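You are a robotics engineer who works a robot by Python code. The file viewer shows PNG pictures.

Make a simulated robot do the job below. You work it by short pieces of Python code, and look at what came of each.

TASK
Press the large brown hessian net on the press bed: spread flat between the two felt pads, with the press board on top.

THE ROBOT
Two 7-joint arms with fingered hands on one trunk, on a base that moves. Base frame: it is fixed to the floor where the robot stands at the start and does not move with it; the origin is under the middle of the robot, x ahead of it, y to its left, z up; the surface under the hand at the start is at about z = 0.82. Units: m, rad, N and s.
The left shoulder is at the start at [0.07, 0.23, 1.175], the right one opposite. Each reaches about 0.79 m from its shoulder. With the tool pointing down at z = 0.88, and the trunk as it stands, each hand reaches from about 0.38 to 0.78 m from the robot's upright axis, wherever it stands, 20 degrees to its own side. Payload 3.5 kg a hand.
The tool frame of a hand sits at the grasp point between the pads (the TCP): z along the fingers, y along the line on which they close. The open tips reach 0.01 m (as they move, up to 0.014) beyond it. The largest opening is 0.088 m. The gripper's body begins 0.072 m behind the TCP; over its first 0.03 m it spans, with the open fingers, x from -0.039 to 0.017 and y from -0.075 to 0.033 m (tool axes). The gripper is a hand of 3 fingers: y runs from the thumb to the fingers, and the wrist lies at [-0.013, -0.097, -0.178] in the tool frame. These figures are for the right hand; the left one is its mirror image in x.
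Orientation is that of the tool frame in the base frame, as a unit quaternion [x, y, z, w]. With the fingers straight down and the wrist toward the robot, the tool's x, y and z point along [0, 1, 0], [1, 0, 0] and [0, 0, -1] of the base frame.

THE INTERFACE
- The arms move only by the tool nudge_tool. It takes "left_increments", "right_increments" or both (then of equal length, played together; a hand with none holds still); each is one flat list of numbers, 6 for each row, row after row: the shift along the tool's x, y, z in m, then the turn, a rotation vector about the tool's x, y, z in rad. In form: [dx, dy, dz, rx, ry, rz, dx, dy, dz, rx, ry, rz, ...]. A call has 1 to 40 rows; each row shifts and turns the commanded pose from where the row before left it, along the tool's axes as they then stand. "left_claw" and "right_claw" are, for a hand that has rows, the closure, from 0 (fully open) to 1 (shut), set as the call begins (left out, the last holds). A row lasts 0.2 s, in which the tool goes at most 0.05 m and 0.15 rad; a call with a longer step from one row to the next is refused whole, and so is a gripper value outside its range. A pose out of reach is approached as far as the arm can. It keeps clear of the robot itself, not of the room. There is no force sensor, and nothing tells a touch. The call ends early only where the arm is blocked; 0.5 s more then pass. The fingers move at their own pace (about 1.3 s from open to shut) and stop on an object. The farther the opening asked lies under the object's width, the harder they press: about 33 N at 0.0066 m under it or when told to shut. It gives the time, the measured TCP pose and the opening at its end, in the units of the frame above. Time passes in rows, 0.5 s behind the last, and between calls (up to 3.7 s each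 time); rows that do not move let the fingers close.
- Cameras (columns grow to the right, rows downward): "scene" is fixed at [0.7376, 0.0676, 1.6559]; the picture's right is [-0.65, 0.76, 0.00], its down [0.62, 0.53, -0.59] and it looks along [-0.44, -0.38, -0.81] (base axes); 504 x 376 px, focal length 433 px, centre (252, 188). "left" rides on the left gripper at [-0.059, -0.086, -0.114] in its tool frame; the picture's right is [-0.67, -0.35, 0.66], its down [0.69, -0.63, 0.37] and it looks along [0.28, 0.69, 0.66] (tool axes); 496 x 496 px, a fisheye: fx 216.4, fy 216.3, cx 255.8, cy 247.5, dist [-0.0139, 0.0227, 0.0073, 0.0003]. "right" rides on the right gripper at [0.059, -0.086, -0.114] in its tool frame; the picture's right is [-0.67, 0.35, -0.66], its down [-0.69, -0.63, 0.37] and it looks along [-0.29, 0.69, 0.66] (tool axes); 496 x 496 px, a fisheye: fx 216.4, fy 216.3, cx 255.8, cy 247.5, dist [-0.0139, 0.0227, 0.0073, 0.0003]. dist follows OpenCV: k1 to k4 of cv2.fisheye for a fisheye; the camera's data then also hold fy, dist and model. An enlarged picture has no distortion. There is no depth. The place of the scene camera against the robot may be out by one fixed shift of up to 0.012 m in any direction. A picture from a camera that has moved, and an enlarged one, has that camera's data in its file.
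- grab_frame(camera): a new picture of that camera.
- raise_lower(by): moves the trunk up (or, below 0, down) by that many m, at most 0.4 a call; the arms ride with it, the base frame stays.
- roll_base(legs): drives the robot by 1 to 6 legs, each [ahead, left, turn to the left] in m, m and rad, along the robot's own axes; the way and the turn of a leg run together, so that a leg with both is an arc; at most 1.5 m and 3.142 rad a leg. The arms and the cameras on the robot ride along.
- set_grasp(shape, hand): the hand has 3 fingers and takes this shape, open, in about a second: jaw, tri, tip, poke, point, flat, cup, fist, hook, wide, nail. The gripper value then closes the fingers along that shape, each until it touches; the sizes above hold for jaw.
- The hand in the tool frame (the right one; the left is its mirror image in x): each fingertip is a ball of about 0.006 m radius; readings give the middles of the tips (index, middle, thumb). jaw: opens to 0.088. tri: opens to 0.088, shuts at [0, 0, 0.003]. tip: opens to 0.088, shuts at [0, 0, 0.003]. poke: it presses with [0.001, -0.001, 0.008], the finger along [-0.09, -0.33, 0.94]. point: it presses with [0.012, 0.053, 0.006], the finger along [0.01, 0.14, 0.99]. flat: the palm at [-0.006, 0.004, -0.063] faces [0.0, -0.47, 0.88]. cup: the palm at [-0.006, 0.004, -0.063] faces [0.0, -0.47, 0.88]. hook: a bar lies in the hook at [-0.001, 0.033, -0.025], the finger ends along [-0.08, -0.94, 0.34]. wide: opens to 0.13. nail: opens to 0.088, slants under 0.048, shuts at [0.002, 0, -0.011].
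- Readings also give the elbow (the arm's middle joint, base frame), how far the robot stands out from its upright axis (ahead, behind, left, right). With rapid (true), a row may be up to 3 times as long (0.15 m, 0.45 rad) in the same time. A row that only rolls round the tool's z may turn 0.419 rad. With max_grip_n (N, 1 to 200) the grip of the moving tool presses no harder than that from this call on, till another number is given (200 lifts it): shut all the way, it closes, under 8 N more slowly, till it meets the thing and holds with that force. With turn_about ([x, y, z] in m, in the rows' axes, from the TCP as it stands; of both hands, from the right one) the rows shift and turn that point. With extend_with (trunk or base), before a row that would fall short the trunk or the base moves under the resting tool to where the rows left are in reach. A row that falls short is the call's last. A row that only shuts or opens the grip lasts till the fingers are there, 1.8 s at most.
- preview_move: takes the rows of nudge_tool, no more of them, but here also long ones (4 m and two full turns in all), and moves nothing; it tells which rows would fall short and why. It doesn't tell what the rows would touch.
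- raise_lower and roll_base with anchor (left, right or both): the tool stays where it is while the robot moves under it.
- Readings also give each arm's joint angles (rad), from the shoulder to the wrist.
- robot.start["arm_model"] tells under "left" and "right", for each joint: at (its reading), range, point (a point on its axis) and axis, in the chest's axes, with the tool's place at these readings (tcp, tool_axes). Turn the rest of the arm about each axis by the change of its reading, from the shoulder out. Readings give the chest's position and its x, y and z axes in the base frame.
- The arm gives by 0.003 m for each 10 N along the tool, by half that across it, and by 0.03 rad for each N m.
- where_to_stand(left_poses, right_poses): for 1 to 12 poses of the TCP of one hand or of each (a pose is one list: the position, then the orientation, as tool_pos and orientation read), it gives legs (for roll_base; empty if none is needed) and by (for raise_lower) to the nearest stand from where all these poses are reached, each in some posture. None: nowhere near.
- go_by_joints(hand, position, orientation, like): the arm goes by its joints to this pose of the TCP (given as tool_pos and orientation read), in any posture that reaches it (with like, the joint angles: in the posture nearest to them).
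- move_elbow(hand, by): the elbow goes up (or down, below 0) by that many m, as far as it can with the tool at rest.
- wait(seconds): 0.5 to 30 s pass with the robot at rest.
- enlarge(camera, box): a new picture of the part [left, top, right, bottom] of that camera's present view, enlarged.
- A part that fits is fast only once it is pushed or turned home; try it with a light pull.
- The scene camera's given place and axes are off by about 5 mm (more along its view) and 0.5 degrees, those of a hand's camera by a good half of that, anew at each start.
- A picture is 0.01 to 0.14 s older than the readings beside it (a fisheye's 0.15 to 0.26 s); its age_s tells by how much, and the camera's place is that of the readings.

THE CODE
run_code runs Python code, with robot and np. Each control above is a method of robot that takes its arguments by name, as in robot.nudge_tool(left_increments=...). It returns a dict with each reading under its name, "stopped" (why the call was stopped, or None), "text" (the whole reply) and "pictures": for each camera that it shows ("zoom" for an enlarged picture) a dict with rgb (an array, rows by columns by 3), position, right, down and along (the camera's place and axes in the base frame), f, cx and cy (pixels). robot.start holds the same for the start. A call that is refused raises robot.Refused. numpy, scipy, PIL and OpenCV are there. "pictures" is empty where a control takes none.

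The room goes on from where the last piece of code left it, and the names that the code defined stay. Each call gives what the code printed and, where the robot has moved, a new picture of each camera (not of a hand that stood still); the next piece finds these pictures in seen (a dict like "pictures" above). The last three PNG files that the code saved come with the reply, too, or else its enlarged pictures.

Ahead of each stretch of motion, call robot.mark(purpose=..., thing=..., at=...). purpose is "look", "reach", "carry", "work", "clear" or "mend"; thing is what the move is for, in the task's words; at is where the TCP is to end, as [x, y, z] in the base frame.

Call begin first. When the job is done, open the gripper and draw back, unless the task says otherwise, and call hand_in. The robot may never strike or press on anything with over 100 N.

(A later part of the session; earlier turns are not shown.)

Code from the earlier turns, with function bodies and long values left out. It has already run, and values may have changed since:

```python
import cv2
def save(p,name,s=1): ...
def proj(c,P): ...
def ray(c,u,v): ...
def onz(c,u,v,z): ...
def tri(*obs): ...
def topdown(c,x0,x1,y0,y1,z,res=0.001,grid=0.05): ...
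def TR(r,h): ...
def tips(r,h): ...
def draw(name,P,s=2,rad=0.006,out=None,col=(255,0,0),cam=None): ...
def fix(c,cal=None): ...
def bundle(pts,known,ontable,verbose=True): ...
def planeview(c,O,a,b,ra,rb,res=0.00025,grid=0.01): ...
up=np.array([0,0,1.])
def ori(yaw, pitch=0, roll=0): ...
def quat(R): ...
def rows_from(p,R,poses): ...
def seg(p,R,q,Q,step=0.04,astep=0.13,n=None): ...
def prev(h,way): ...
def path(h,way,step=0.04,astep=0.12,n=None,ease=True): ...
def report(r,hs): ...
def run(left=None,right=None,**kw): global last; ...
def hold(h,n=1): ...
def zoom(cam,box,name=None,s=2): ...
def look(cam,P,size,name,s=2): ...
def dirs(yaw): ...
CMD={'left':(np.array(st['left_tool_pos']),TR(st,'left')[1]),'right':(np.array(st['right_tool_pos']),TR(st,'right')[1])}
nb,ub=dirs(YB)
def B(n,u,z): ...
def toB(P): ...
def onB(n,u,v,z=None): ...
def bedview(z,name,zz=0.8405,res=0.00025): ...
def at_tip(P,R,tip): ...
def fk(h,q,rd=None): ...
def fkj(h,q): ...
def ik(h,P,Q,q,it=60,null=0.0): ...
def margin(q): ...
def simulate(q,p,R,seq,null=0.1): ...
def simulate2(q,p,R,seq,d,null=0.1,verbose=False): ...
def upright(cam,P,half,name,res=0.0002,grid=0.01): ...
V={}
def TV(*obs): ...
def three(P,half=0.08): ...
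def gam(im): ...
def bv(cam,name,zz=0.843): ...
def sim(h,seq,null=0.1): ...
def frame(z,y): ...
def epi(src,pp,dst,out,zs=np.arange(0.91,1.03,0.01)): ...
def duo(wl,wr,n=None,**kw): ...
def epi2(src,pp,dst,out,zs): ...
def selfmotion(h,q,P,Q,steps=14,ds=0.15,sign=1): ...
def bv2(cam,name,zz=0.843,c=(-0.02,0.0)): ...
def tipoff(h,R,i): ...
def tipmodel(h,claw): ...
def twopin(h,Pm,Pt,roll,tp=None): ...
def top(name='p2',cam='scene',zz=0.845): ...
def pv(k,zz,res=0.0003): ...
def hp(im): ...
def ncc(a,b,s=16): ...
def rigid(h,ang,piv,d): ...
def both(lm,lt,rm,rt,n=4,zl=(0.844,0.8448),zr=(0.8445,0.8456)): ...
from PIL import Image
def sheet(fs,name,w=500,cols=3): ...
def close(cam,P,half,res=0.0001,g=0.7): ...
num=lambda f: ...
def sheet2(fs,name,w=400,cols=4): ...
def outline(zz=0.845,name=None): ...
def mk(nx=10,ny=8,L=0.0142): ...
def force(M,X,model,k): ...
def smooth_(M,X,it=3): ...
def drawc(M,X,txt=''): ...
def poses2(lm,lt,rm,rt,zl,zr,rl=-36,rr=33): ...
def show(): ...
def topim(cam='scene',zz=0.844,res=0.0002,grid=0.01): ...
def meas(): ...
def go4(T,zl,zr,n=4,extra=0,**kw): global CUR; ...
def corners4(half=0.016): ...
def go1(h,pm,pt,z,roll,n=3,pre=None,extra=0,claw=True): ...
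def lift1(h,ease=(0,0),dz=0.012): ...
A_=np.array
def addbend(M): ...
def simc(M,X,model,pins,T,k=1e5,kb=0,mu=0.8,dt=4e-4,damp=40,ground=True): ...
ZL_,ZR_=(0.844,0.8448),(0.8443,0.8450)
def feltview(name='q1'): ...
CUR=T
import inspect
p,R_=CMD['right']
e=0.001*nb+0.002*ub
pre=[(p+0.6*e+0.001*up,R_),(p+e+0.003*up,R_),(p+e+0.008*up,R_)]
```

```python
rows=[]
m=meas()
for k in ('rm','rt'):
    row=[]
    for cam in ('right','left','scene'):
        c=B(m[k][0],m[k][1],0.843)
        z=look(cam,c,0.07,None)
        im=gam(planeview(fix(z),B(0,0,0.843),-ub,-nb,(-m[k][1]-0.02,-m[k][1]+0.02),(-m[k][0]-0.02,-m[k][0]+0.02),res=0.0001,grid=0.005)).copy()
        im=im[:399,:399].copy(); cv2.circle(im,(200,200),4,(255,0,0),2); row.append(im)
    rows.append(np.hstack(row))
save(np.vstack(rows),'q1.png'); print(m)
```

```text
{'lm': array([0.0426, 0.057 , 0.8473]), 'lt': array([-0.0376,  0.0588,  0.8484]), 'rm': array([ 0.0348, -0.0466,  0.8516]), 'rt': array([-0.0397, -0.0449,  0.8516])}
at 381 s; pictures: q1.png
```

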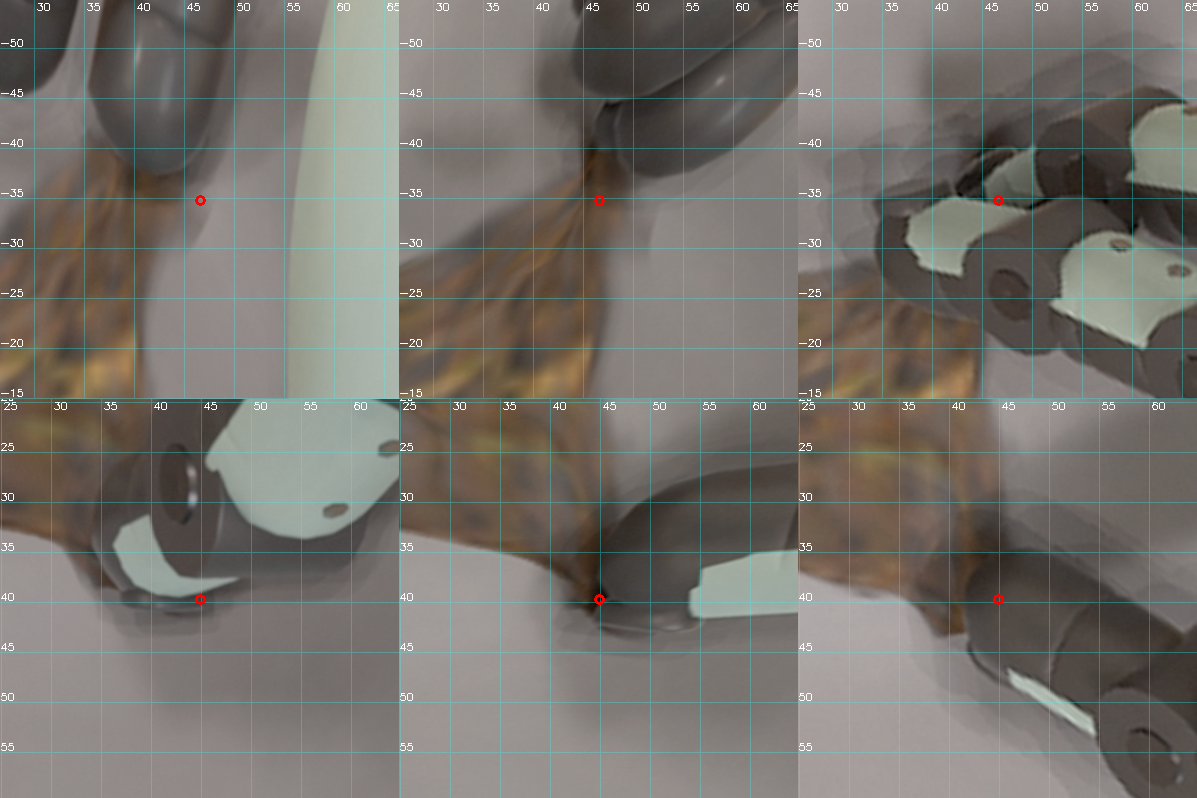

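```python
robot.mark(purpose='work',thing='large brown hessian net',at=[float(v) for v in B(-0.002,-0.043,0.848)])
pm,pt=(0.0358,-0.0437),(-0.0395,-0.0422)
P,R_,c,_=twopin('right',(*pm,0.852),(*pt,0.852),33)
go1('right',pm,pt,ZR_,33,n=4,pre=[(P,R_)],extra=1,claw=False)
print(meas())
corners4(); save(topim('scene',res=0.00016),'q2.png')
```

```text
t 382.1 stopped None chest [-0.0965, -0.0011, 1.148]
right pos [ 0.3603 -0.1741  0.8533] err [0.0012 0.0001 0.0041] rot err [ 0.0014 -0.002  -0.002 ] w 0.0615
  tips tool [[0.0049, 0.0371, 0.0041], [-0.0089, 0.0371, 0.0035], [0.0022, -0.0379, 0.0019]] 
  tips [[0.3979, -0.1748, 0.8553], [0.3962, -0.1866, 0.8483], [0.3237, -0.1642, 0.8501]] 
  q [0.215, 0.578, -0.223, 2.161, 0.846, -1.316, 1.328] elbow [0.0011, -0.3938, 0.8889]
claw 0.296 {'rm': array([ 0.0367, -0.043 ,  0.8483]), 'rt': array([-0.0391, -0.0399,  0.8501])}
{'lm': array([0.0429, 0.0572, 0.8481]), 'lt': array([-0.0372,  0.0591,  0.8477]), 'rm': array([ 0.0367, -0.043 ,  0.8483]), 'rt': array([-0.0391, -0.0399,  0.8501])}
at 382 s; pictures: scene, right, q1.png, q2.png
```

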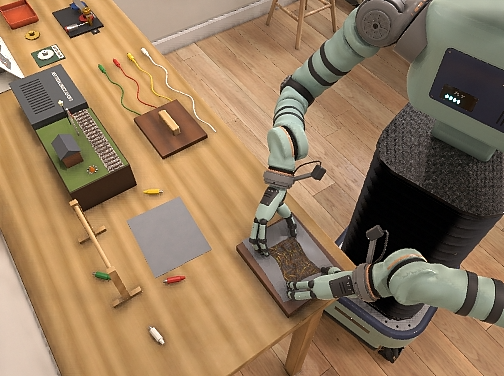

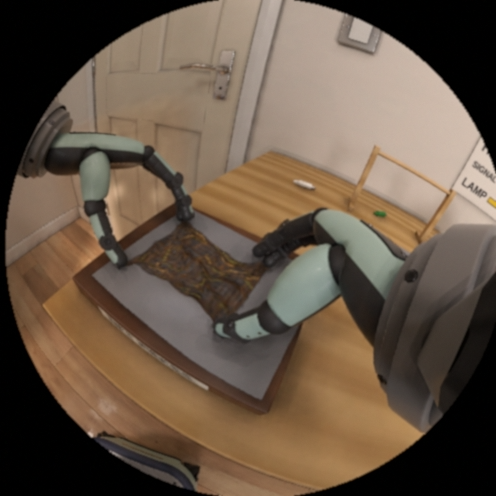

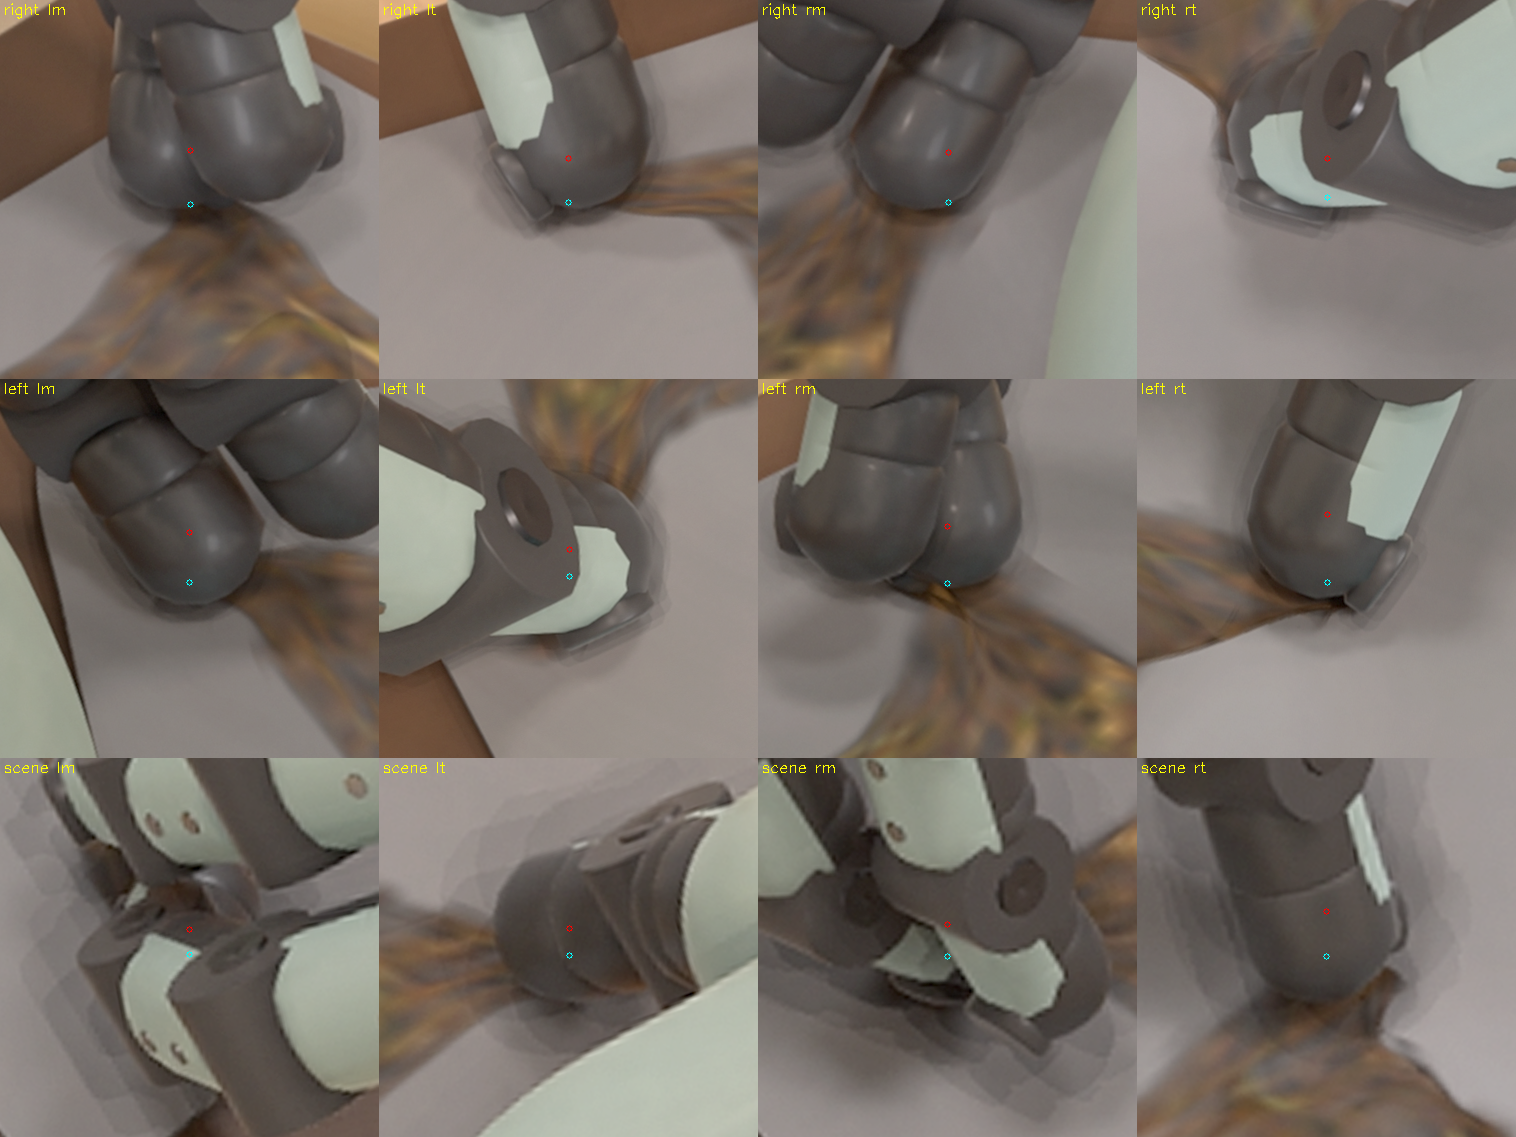

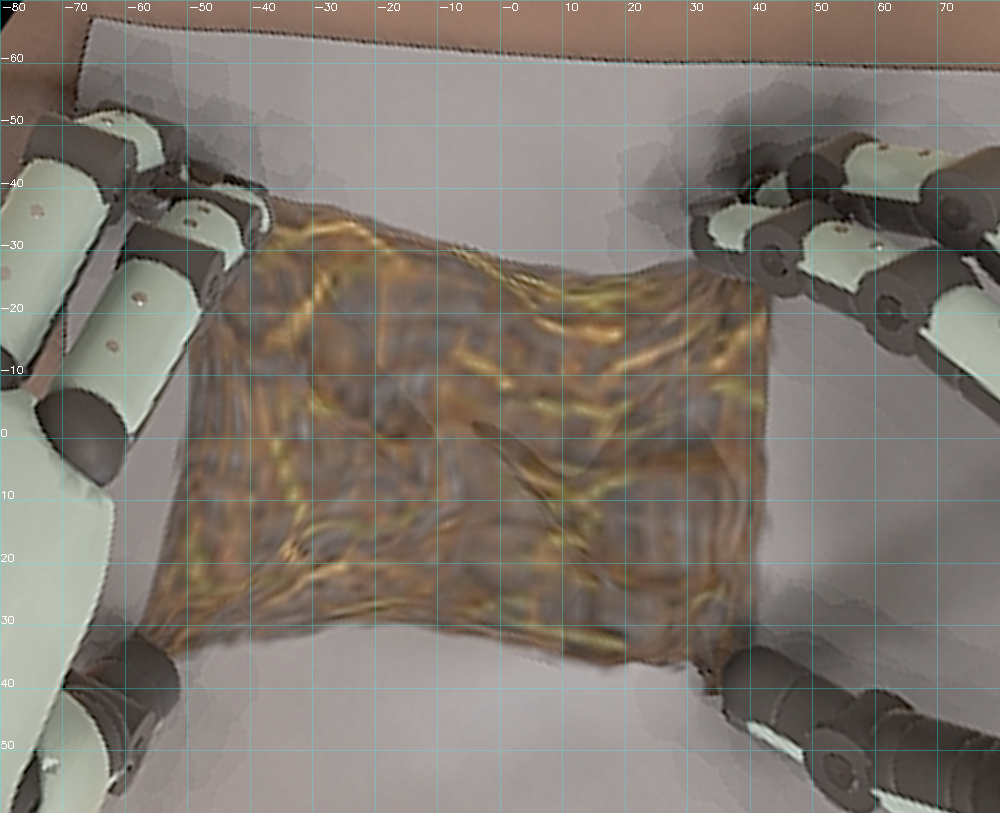

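```python
robot.mark(purpose='work',thing='large brown hessian net',at=[float(v) for v in B(0.001,-0.051,0.848)])
go1('right',(0.041,-0.0525),(-0.0395,-0.0505),ZR_,33,n=4,extra=1)
print(meas())
corners4(); save(topim('scene',res=0.00016),'q2.png')
```

```text
t 383.6 stopped None chest [-0.096, -0.0006, 1.1478]
right pos [ 0.3618 -0.1791  0.8521] err [0.0023 0.004  0.003 ] rot err [ 0.0045 -0.0023 -0.0018] w 0.0706
  tips tool [[0.0048, 0.0405, 0.0043], [-0.007, 0.039, 0.003], [0.0043, -0.0394, 0.0036]] 
  tips [[0.4027, -0.1809, 0.854], [0.3995, -0.191, 0.8485], [0.3244, -0.1658, 0.8487]] 
  q [0.204, 0.586, -0.211, 2.161, 0.852, -1.307, 1.328] elbow [-0.0006, -0.3968, 0.891]
claw 0.234 {'rm': array([ 0.0411, -0.0465,  0.8485]), 'rt': array([-0.038 , -0.0413,  0.8487])}
{'lm': array([0.043 , 0.0574, 0.8481]), 'lt': array([-0.0372,  0.0592,  0.8475]), 'rm': array([ 0.0411, -0.0465,  0.8485]), 'rt': array([-0.038 , -0.0413,  0.8487])}
at 384 s; pictures: scene, right, q1.png, q2.png
```

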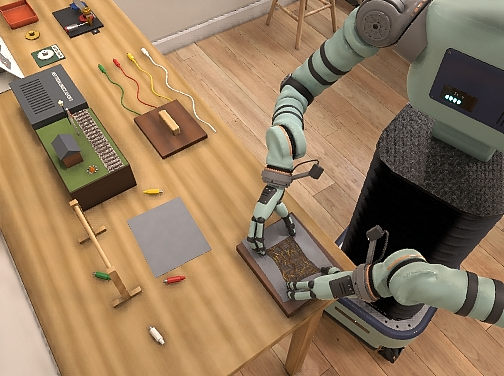

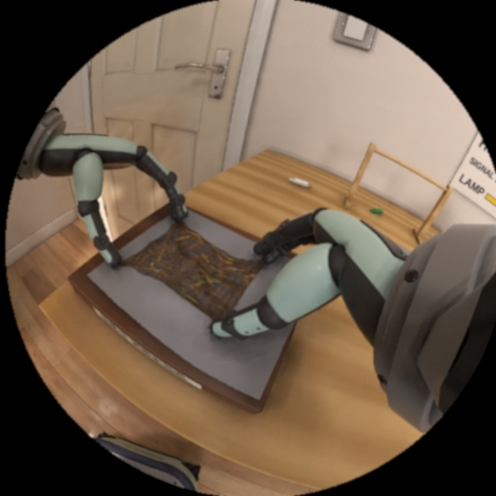

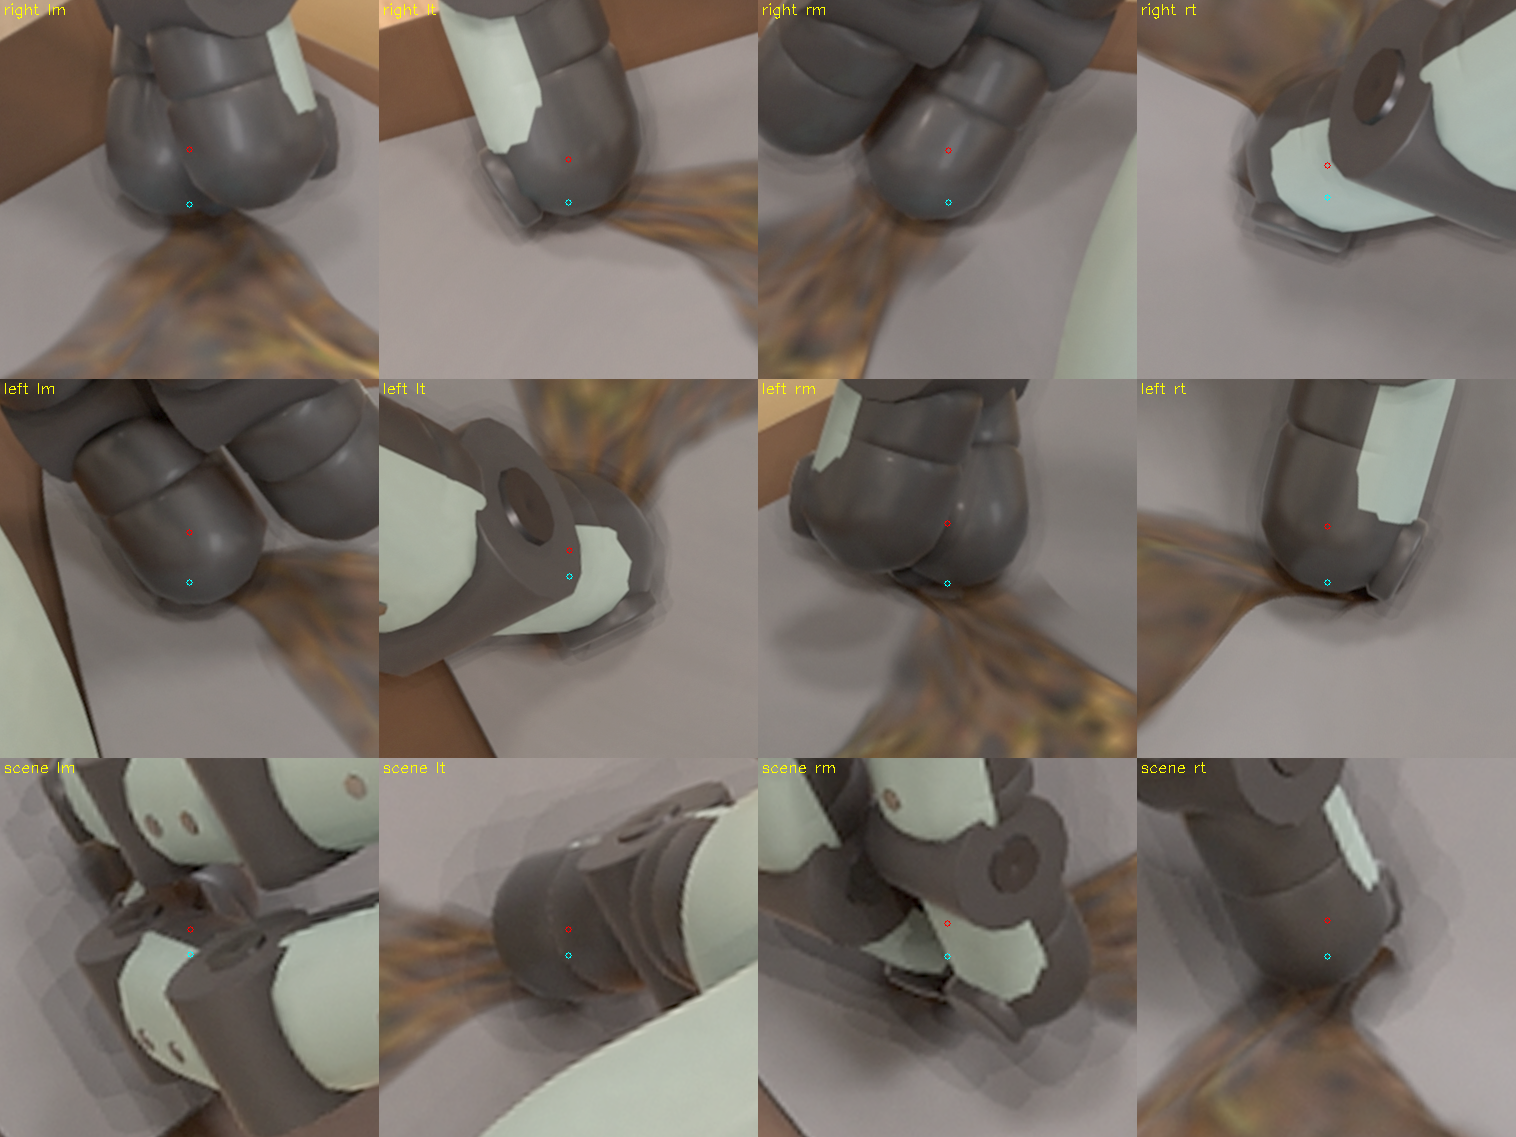

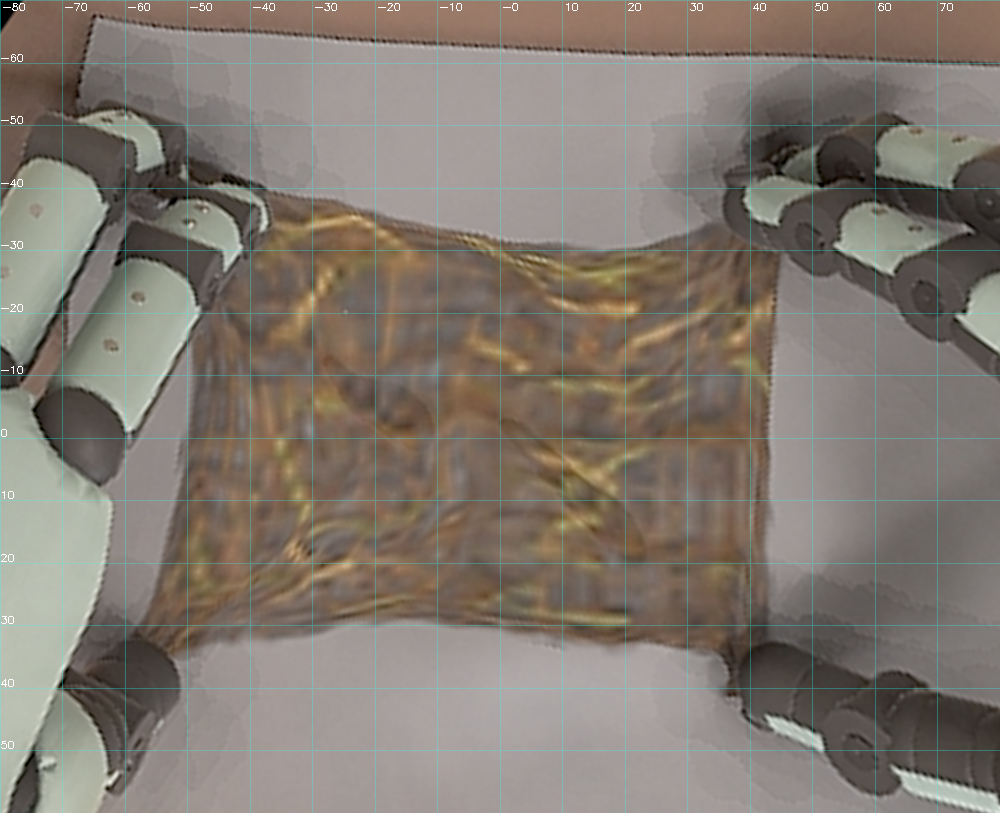

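```python
import os,time
fs=sorted([f for f in os.listdir('.') if f.endswith('.png')],key=os.path.getmtime)
print(os.getcwd(),len(fs)); print([(f,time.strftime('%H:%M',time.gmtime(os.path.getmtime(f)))) for f in fs])
print(list(V.keys()))
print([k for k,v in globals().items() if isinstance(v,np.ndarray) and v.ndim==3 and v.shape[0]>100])
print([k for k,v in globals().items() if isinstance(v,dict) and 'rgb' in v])
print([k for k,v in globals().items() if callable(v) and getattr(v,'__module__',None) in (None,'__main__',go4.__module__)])
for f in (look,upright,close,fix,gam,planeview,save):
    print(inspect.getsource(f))
```

```text
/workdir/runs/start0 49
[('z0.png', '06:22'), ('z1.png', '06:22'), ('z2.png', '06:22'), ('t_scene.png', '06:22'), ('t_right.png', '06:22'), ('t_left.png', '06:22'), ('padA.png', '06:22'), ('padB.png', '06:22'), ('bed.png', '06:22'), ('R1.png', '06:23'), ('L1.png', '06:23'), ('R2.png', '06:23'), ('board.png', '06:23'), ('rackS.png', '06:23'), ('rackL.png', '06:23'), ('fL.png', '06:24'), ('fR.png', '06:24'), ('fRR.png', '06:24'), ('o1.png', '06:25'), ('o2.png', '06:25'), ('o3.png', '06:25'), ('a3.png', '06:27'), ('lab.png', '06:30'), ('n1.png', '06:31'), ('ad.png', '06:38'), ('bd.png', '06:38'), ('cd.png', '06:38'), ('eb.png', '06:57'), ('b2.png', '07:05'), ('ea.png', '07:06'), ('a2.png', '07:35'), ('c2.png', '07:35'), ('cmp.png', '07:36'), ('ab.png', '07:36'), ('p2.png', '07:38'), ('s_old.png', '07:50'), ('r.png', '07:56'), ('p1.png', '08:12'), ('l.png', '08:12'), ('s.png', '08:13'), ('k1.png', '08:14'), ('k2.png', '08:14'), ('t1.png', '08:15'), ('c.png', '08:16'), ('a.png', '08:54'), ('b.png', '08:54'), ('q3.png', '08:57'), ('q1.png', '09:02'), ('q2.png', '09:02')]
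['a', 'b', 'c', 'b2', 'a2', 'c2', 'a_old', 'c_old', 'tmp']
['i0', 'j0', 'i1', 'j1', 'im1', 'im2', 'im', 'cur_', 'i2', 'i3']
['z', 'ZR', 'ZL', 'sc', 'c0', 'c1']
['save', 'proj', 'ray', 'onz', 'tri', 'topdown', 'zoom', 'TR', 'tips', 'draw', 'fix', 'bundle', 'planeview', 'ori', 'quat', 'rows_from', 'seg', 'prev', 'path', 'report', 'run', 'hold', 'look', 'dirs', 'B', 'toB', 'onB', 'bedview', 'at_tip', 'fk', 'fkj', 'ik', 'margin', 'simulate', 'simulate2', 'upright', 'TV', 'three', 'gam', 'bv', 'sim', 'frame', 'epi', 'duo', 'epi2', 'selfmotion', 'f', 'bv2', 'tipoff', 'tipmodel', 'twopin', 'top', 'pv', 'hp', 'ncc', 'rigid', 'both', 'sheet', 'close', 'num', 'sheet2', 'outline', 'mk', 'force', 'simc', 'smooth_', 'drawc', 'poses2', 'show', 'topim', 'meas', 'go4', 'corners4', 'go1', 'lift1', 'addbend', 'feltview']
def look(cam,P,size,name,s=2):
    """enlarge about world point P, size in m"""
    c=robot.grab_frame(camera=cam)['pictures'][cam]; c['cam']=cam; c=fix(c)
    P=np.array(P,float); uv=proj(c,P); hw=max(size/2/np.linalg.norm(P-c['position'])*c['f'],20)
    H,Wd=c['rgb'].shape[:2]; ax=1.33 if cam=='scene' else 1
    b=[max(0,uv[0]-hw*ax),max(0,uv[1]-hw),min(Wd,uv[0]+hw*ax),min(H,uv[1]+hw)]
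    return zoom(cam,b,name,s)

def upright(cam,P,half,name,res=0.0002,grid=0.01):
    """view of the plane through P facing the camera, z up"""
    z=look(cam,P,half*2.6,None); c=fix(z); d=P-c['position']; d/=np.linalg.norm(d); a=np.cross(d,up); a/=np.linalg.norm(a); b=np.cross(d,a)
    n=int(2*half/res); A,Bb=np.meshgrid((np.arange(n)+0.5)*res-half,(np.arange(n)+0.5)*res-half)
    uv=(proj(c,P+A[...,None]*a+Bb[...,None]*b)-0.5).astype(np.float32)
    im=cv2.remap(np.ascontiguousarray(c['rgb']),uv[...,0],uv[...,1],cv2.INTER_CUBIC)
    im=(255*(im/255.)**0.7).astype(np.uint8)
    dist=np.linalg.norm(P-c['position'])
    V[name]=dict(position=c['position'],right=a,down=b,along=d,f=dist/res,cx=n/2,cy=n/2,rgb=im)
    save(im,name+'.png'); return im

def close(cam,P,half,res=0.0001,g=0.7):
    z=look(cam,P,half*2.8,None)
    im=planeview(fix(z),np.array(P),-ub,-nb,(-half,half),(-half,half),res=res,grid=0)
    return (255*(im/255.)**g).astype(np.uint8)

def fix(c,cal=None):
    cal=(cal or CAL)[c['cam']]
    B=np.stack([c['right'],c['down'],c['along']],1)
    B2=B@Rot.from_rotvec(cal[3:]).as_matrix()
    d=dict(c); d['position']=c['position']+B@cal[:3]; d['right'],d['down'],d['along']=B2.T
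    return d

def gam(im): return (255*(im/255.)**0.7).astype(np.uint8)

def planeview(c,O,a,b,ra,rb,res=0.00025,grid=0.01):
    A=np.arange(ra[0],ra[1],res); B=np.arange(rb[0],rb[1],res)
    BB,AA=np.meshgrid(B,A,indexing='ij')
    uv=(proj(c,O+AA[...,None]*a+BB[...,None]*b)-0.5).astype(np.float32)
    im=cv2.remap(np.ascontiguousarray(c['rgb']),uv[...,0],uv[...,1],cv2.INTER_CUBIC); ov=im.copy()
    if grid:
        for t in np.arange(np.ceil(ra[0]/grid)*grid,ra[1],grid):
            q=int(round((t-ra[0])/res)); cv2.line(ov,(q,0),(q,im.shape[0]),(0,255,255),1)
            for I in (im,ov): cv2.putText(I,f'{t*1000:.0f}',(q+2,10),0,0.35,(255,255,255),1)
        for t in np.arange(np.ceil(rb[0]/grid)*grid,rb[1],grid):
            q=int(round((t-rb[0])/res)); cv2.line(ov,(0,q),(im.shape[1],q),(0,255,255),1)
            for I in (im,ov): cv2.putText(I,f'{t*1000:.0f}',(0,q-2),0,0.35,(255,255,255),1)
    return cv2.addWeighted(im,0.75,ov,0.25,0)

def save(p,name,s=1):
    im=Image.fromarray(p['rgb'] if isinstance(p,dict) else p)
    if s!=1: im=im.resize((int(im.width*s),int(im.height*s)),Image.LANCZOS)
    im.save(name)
at 384 s; pictures: none, as the robot has not moved
```

View /workdir/runs/start0/rackL.png

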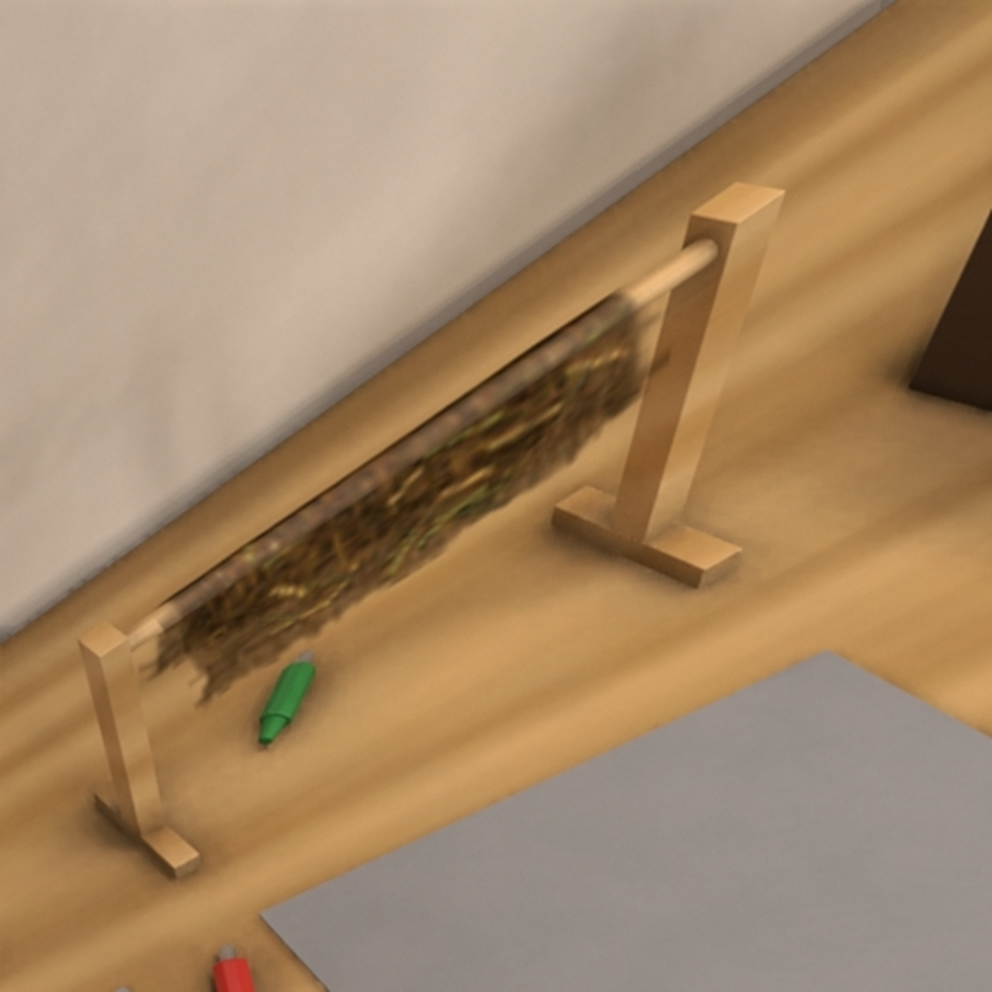

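View /workdir/runs/start0/cmp.png

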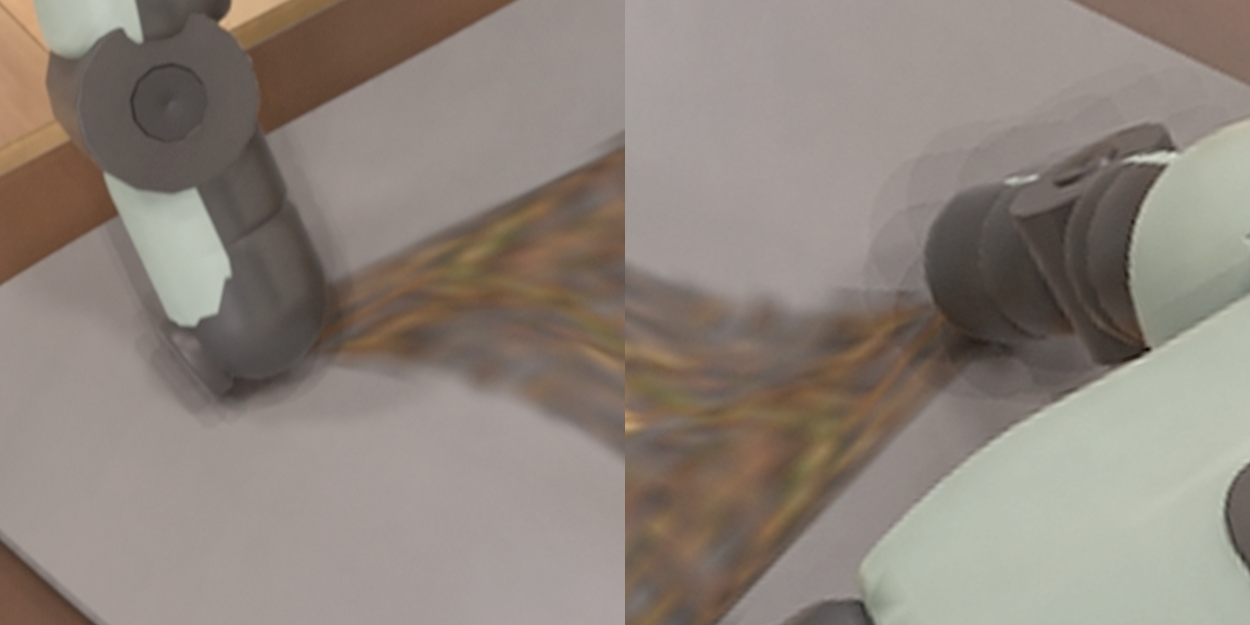

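View /workdir/runs/start0/n1.png

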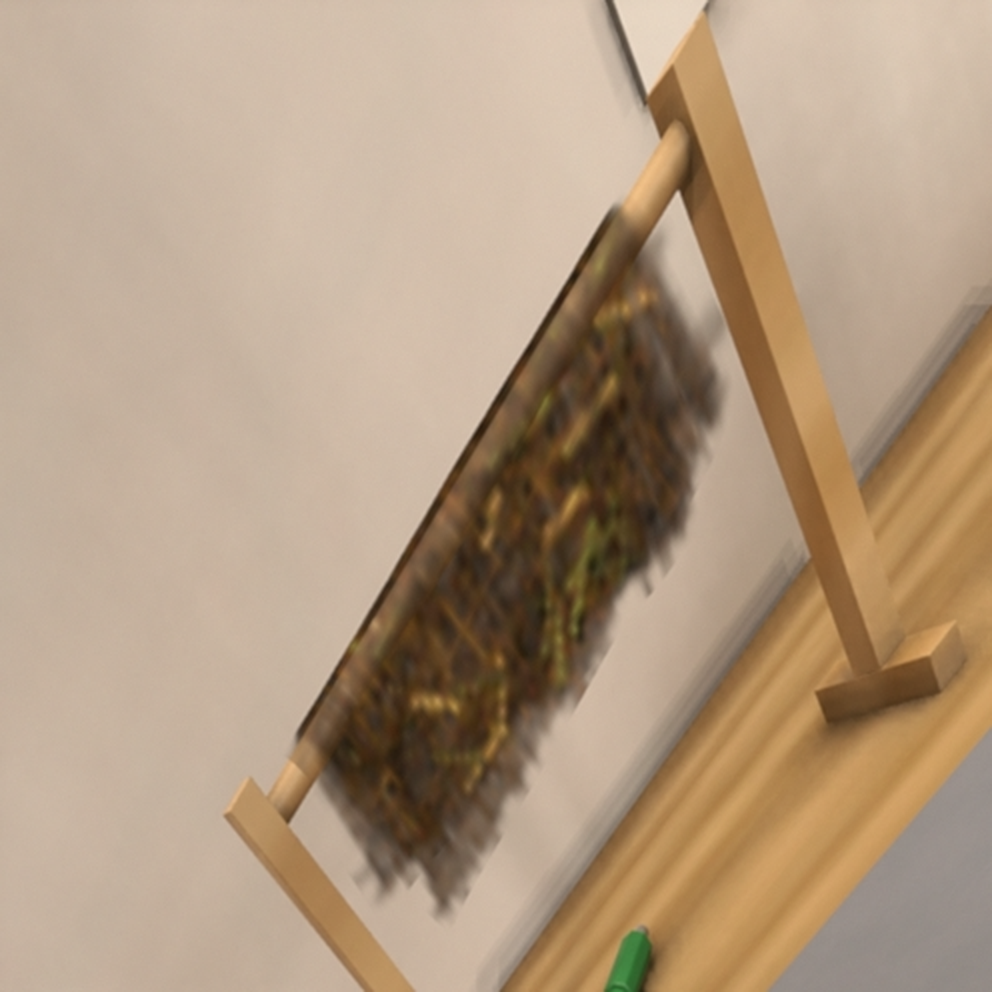

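View /workdir/runs/start0/ea.png

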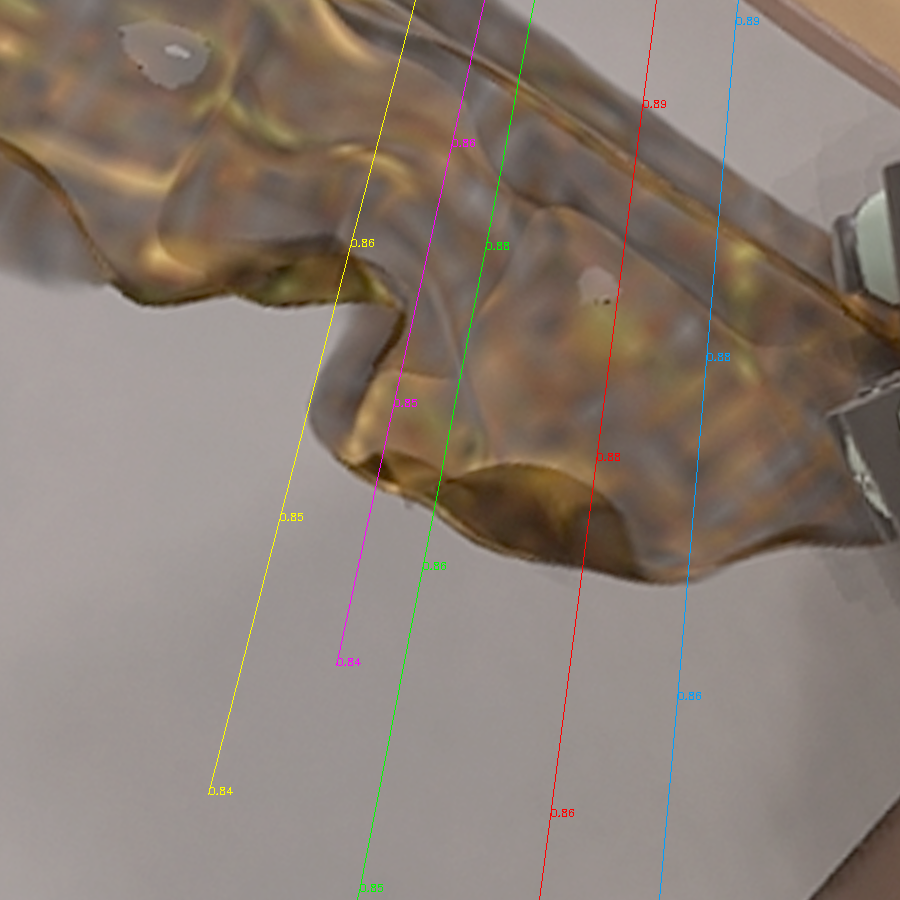

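```python
pts=dict(far=(0.031,0.003),near=(-0.031,0.003),left=(0,0.051),right=(0,-0.042))
for cam,nm in (('right','q1'),('left','q2'),('scene','q3')):
    ims=[]
    for k,p in pts.items():
        im=upright(cam,B(*p,0.8435),0.028,'tmp',res=0.028/300).copy()[:599,:599].copy(); cv2.putText(im,cam+' '+k,(3,14),0,0.5,(255,255,0),1); ims.append(im)
    os.remove('tmp.png')
    save(np.vstack([np.hstack(ims[:2]),np.hstack(ims[2:])]),nm+'.png')
```

```text
at 384 s; pictures: q1.png, q2.png, q3.png
```

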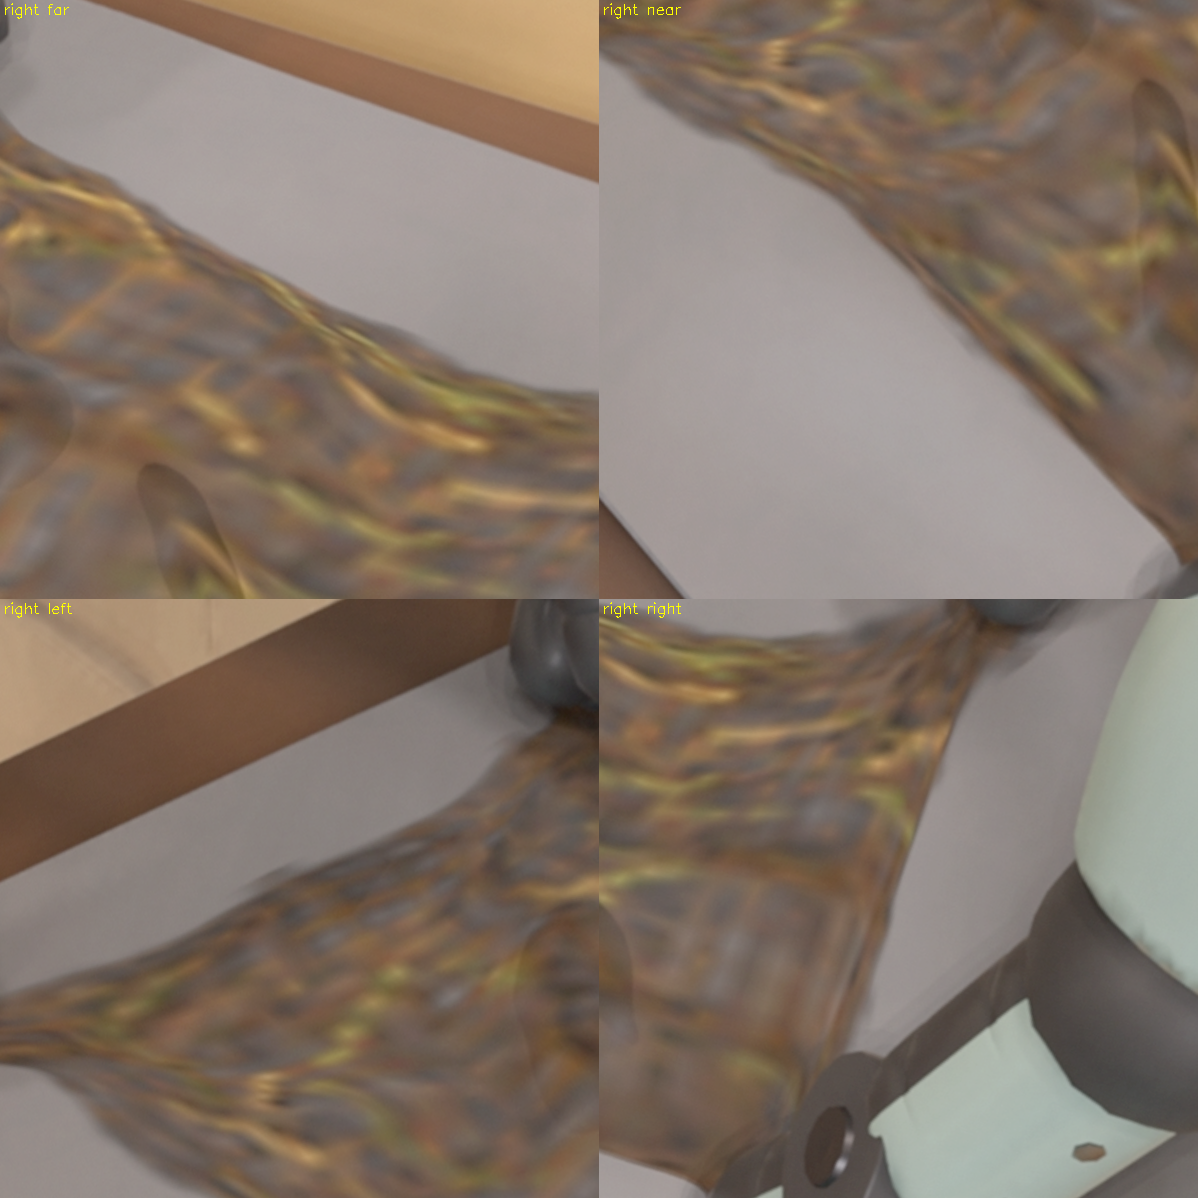

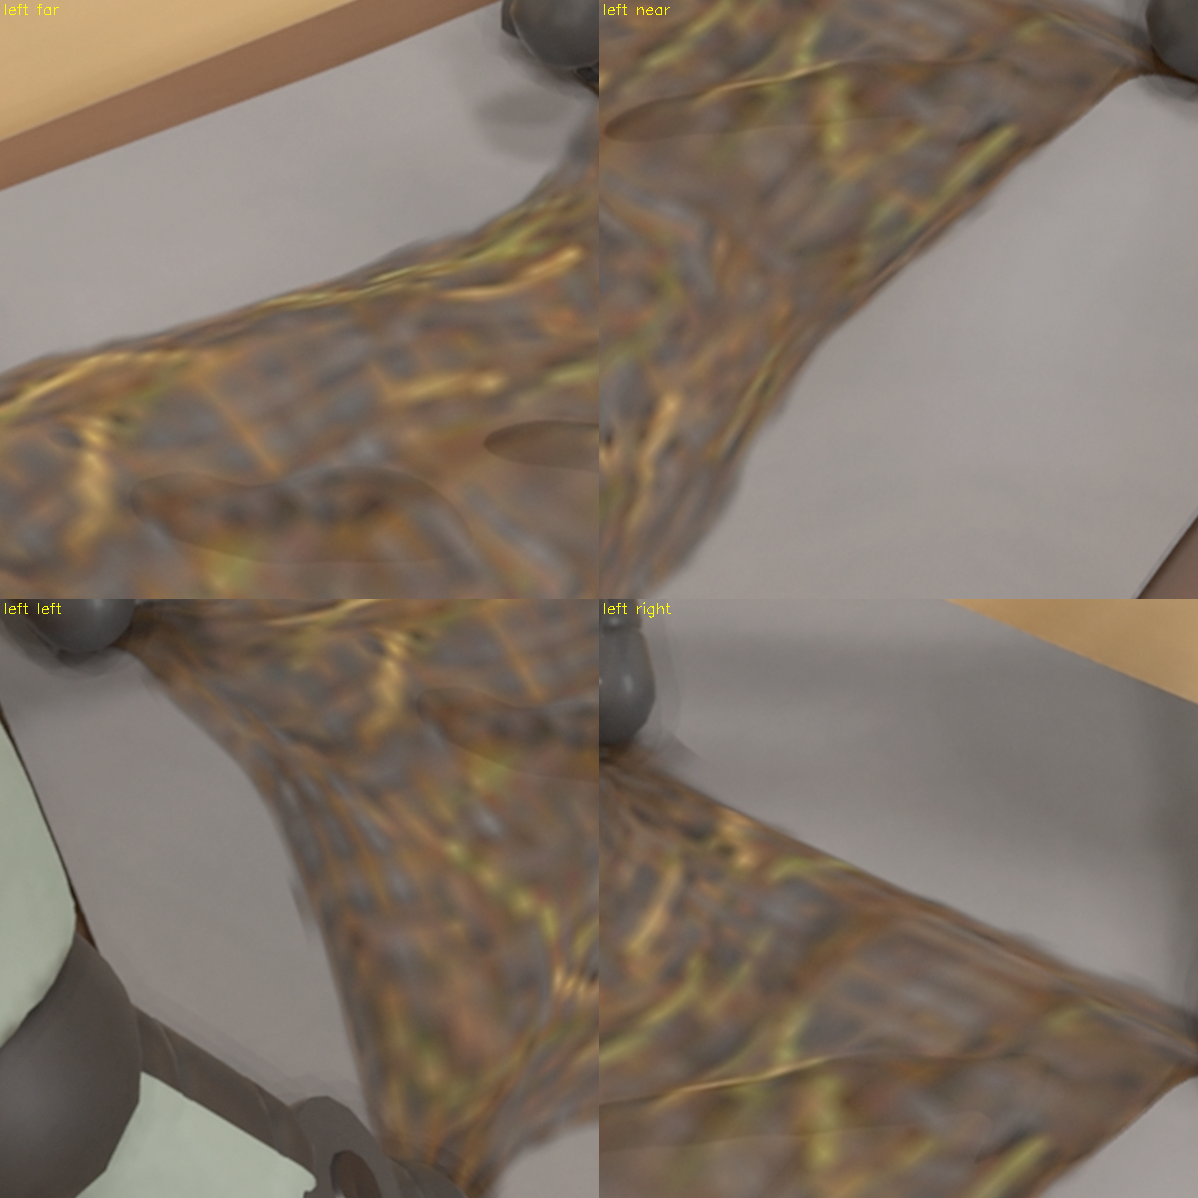

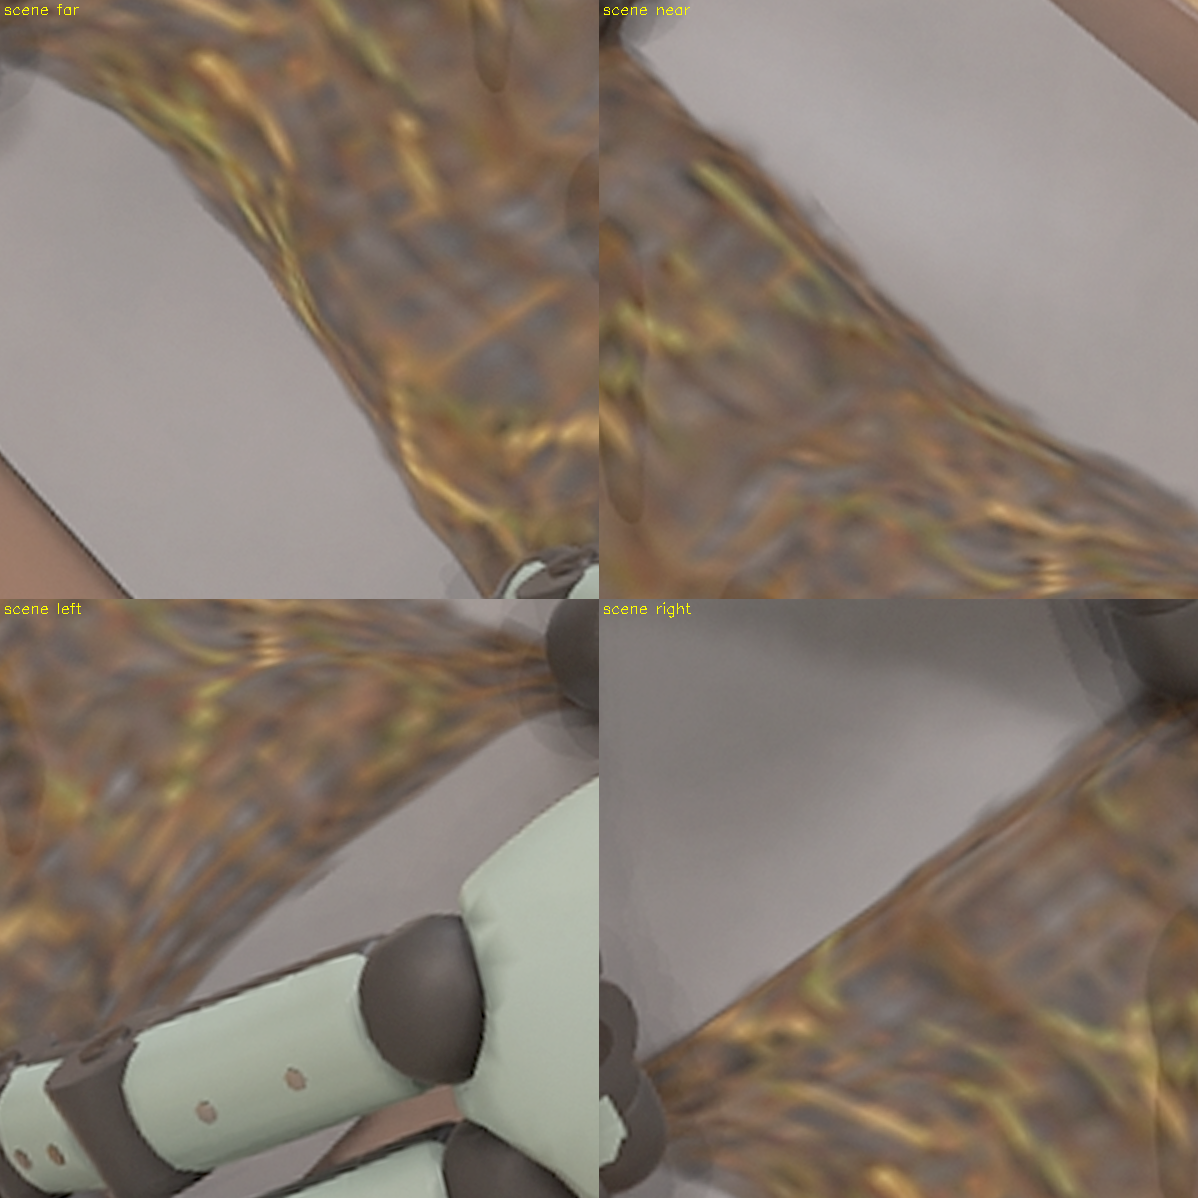

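```python
def sheetf(names,out,w=500,cols=3):
    ims=[]
    for n_ in names:
        I=Image.open(n_+'.png').convert('RGB'); I.thumbnail((w,w)); C=Image.new('RGB',(w,w)); C.paste(I,(0,0)); a=np.array(C); cv2.putText(a,n_,(3,20),0,0.7,(255,255,0),2); ims.append(a)
    while len(ims)%cols: ims.append(np.zeros_like(ims[0]))
    save(np.vstack([np.hstack(ims[i:i+cols]) for i in range(0,len(ims),cols)]),out+'.png')
sheetf(['ad','bd','cd','eb','b2','a2','c2','ab','p2'],'q1')
sheetf(['s_old','r','p1','l','s','k1','k2','t1','c'],'q2')
```

```text
at 384 s; pictures: q1.png, q2.png
```

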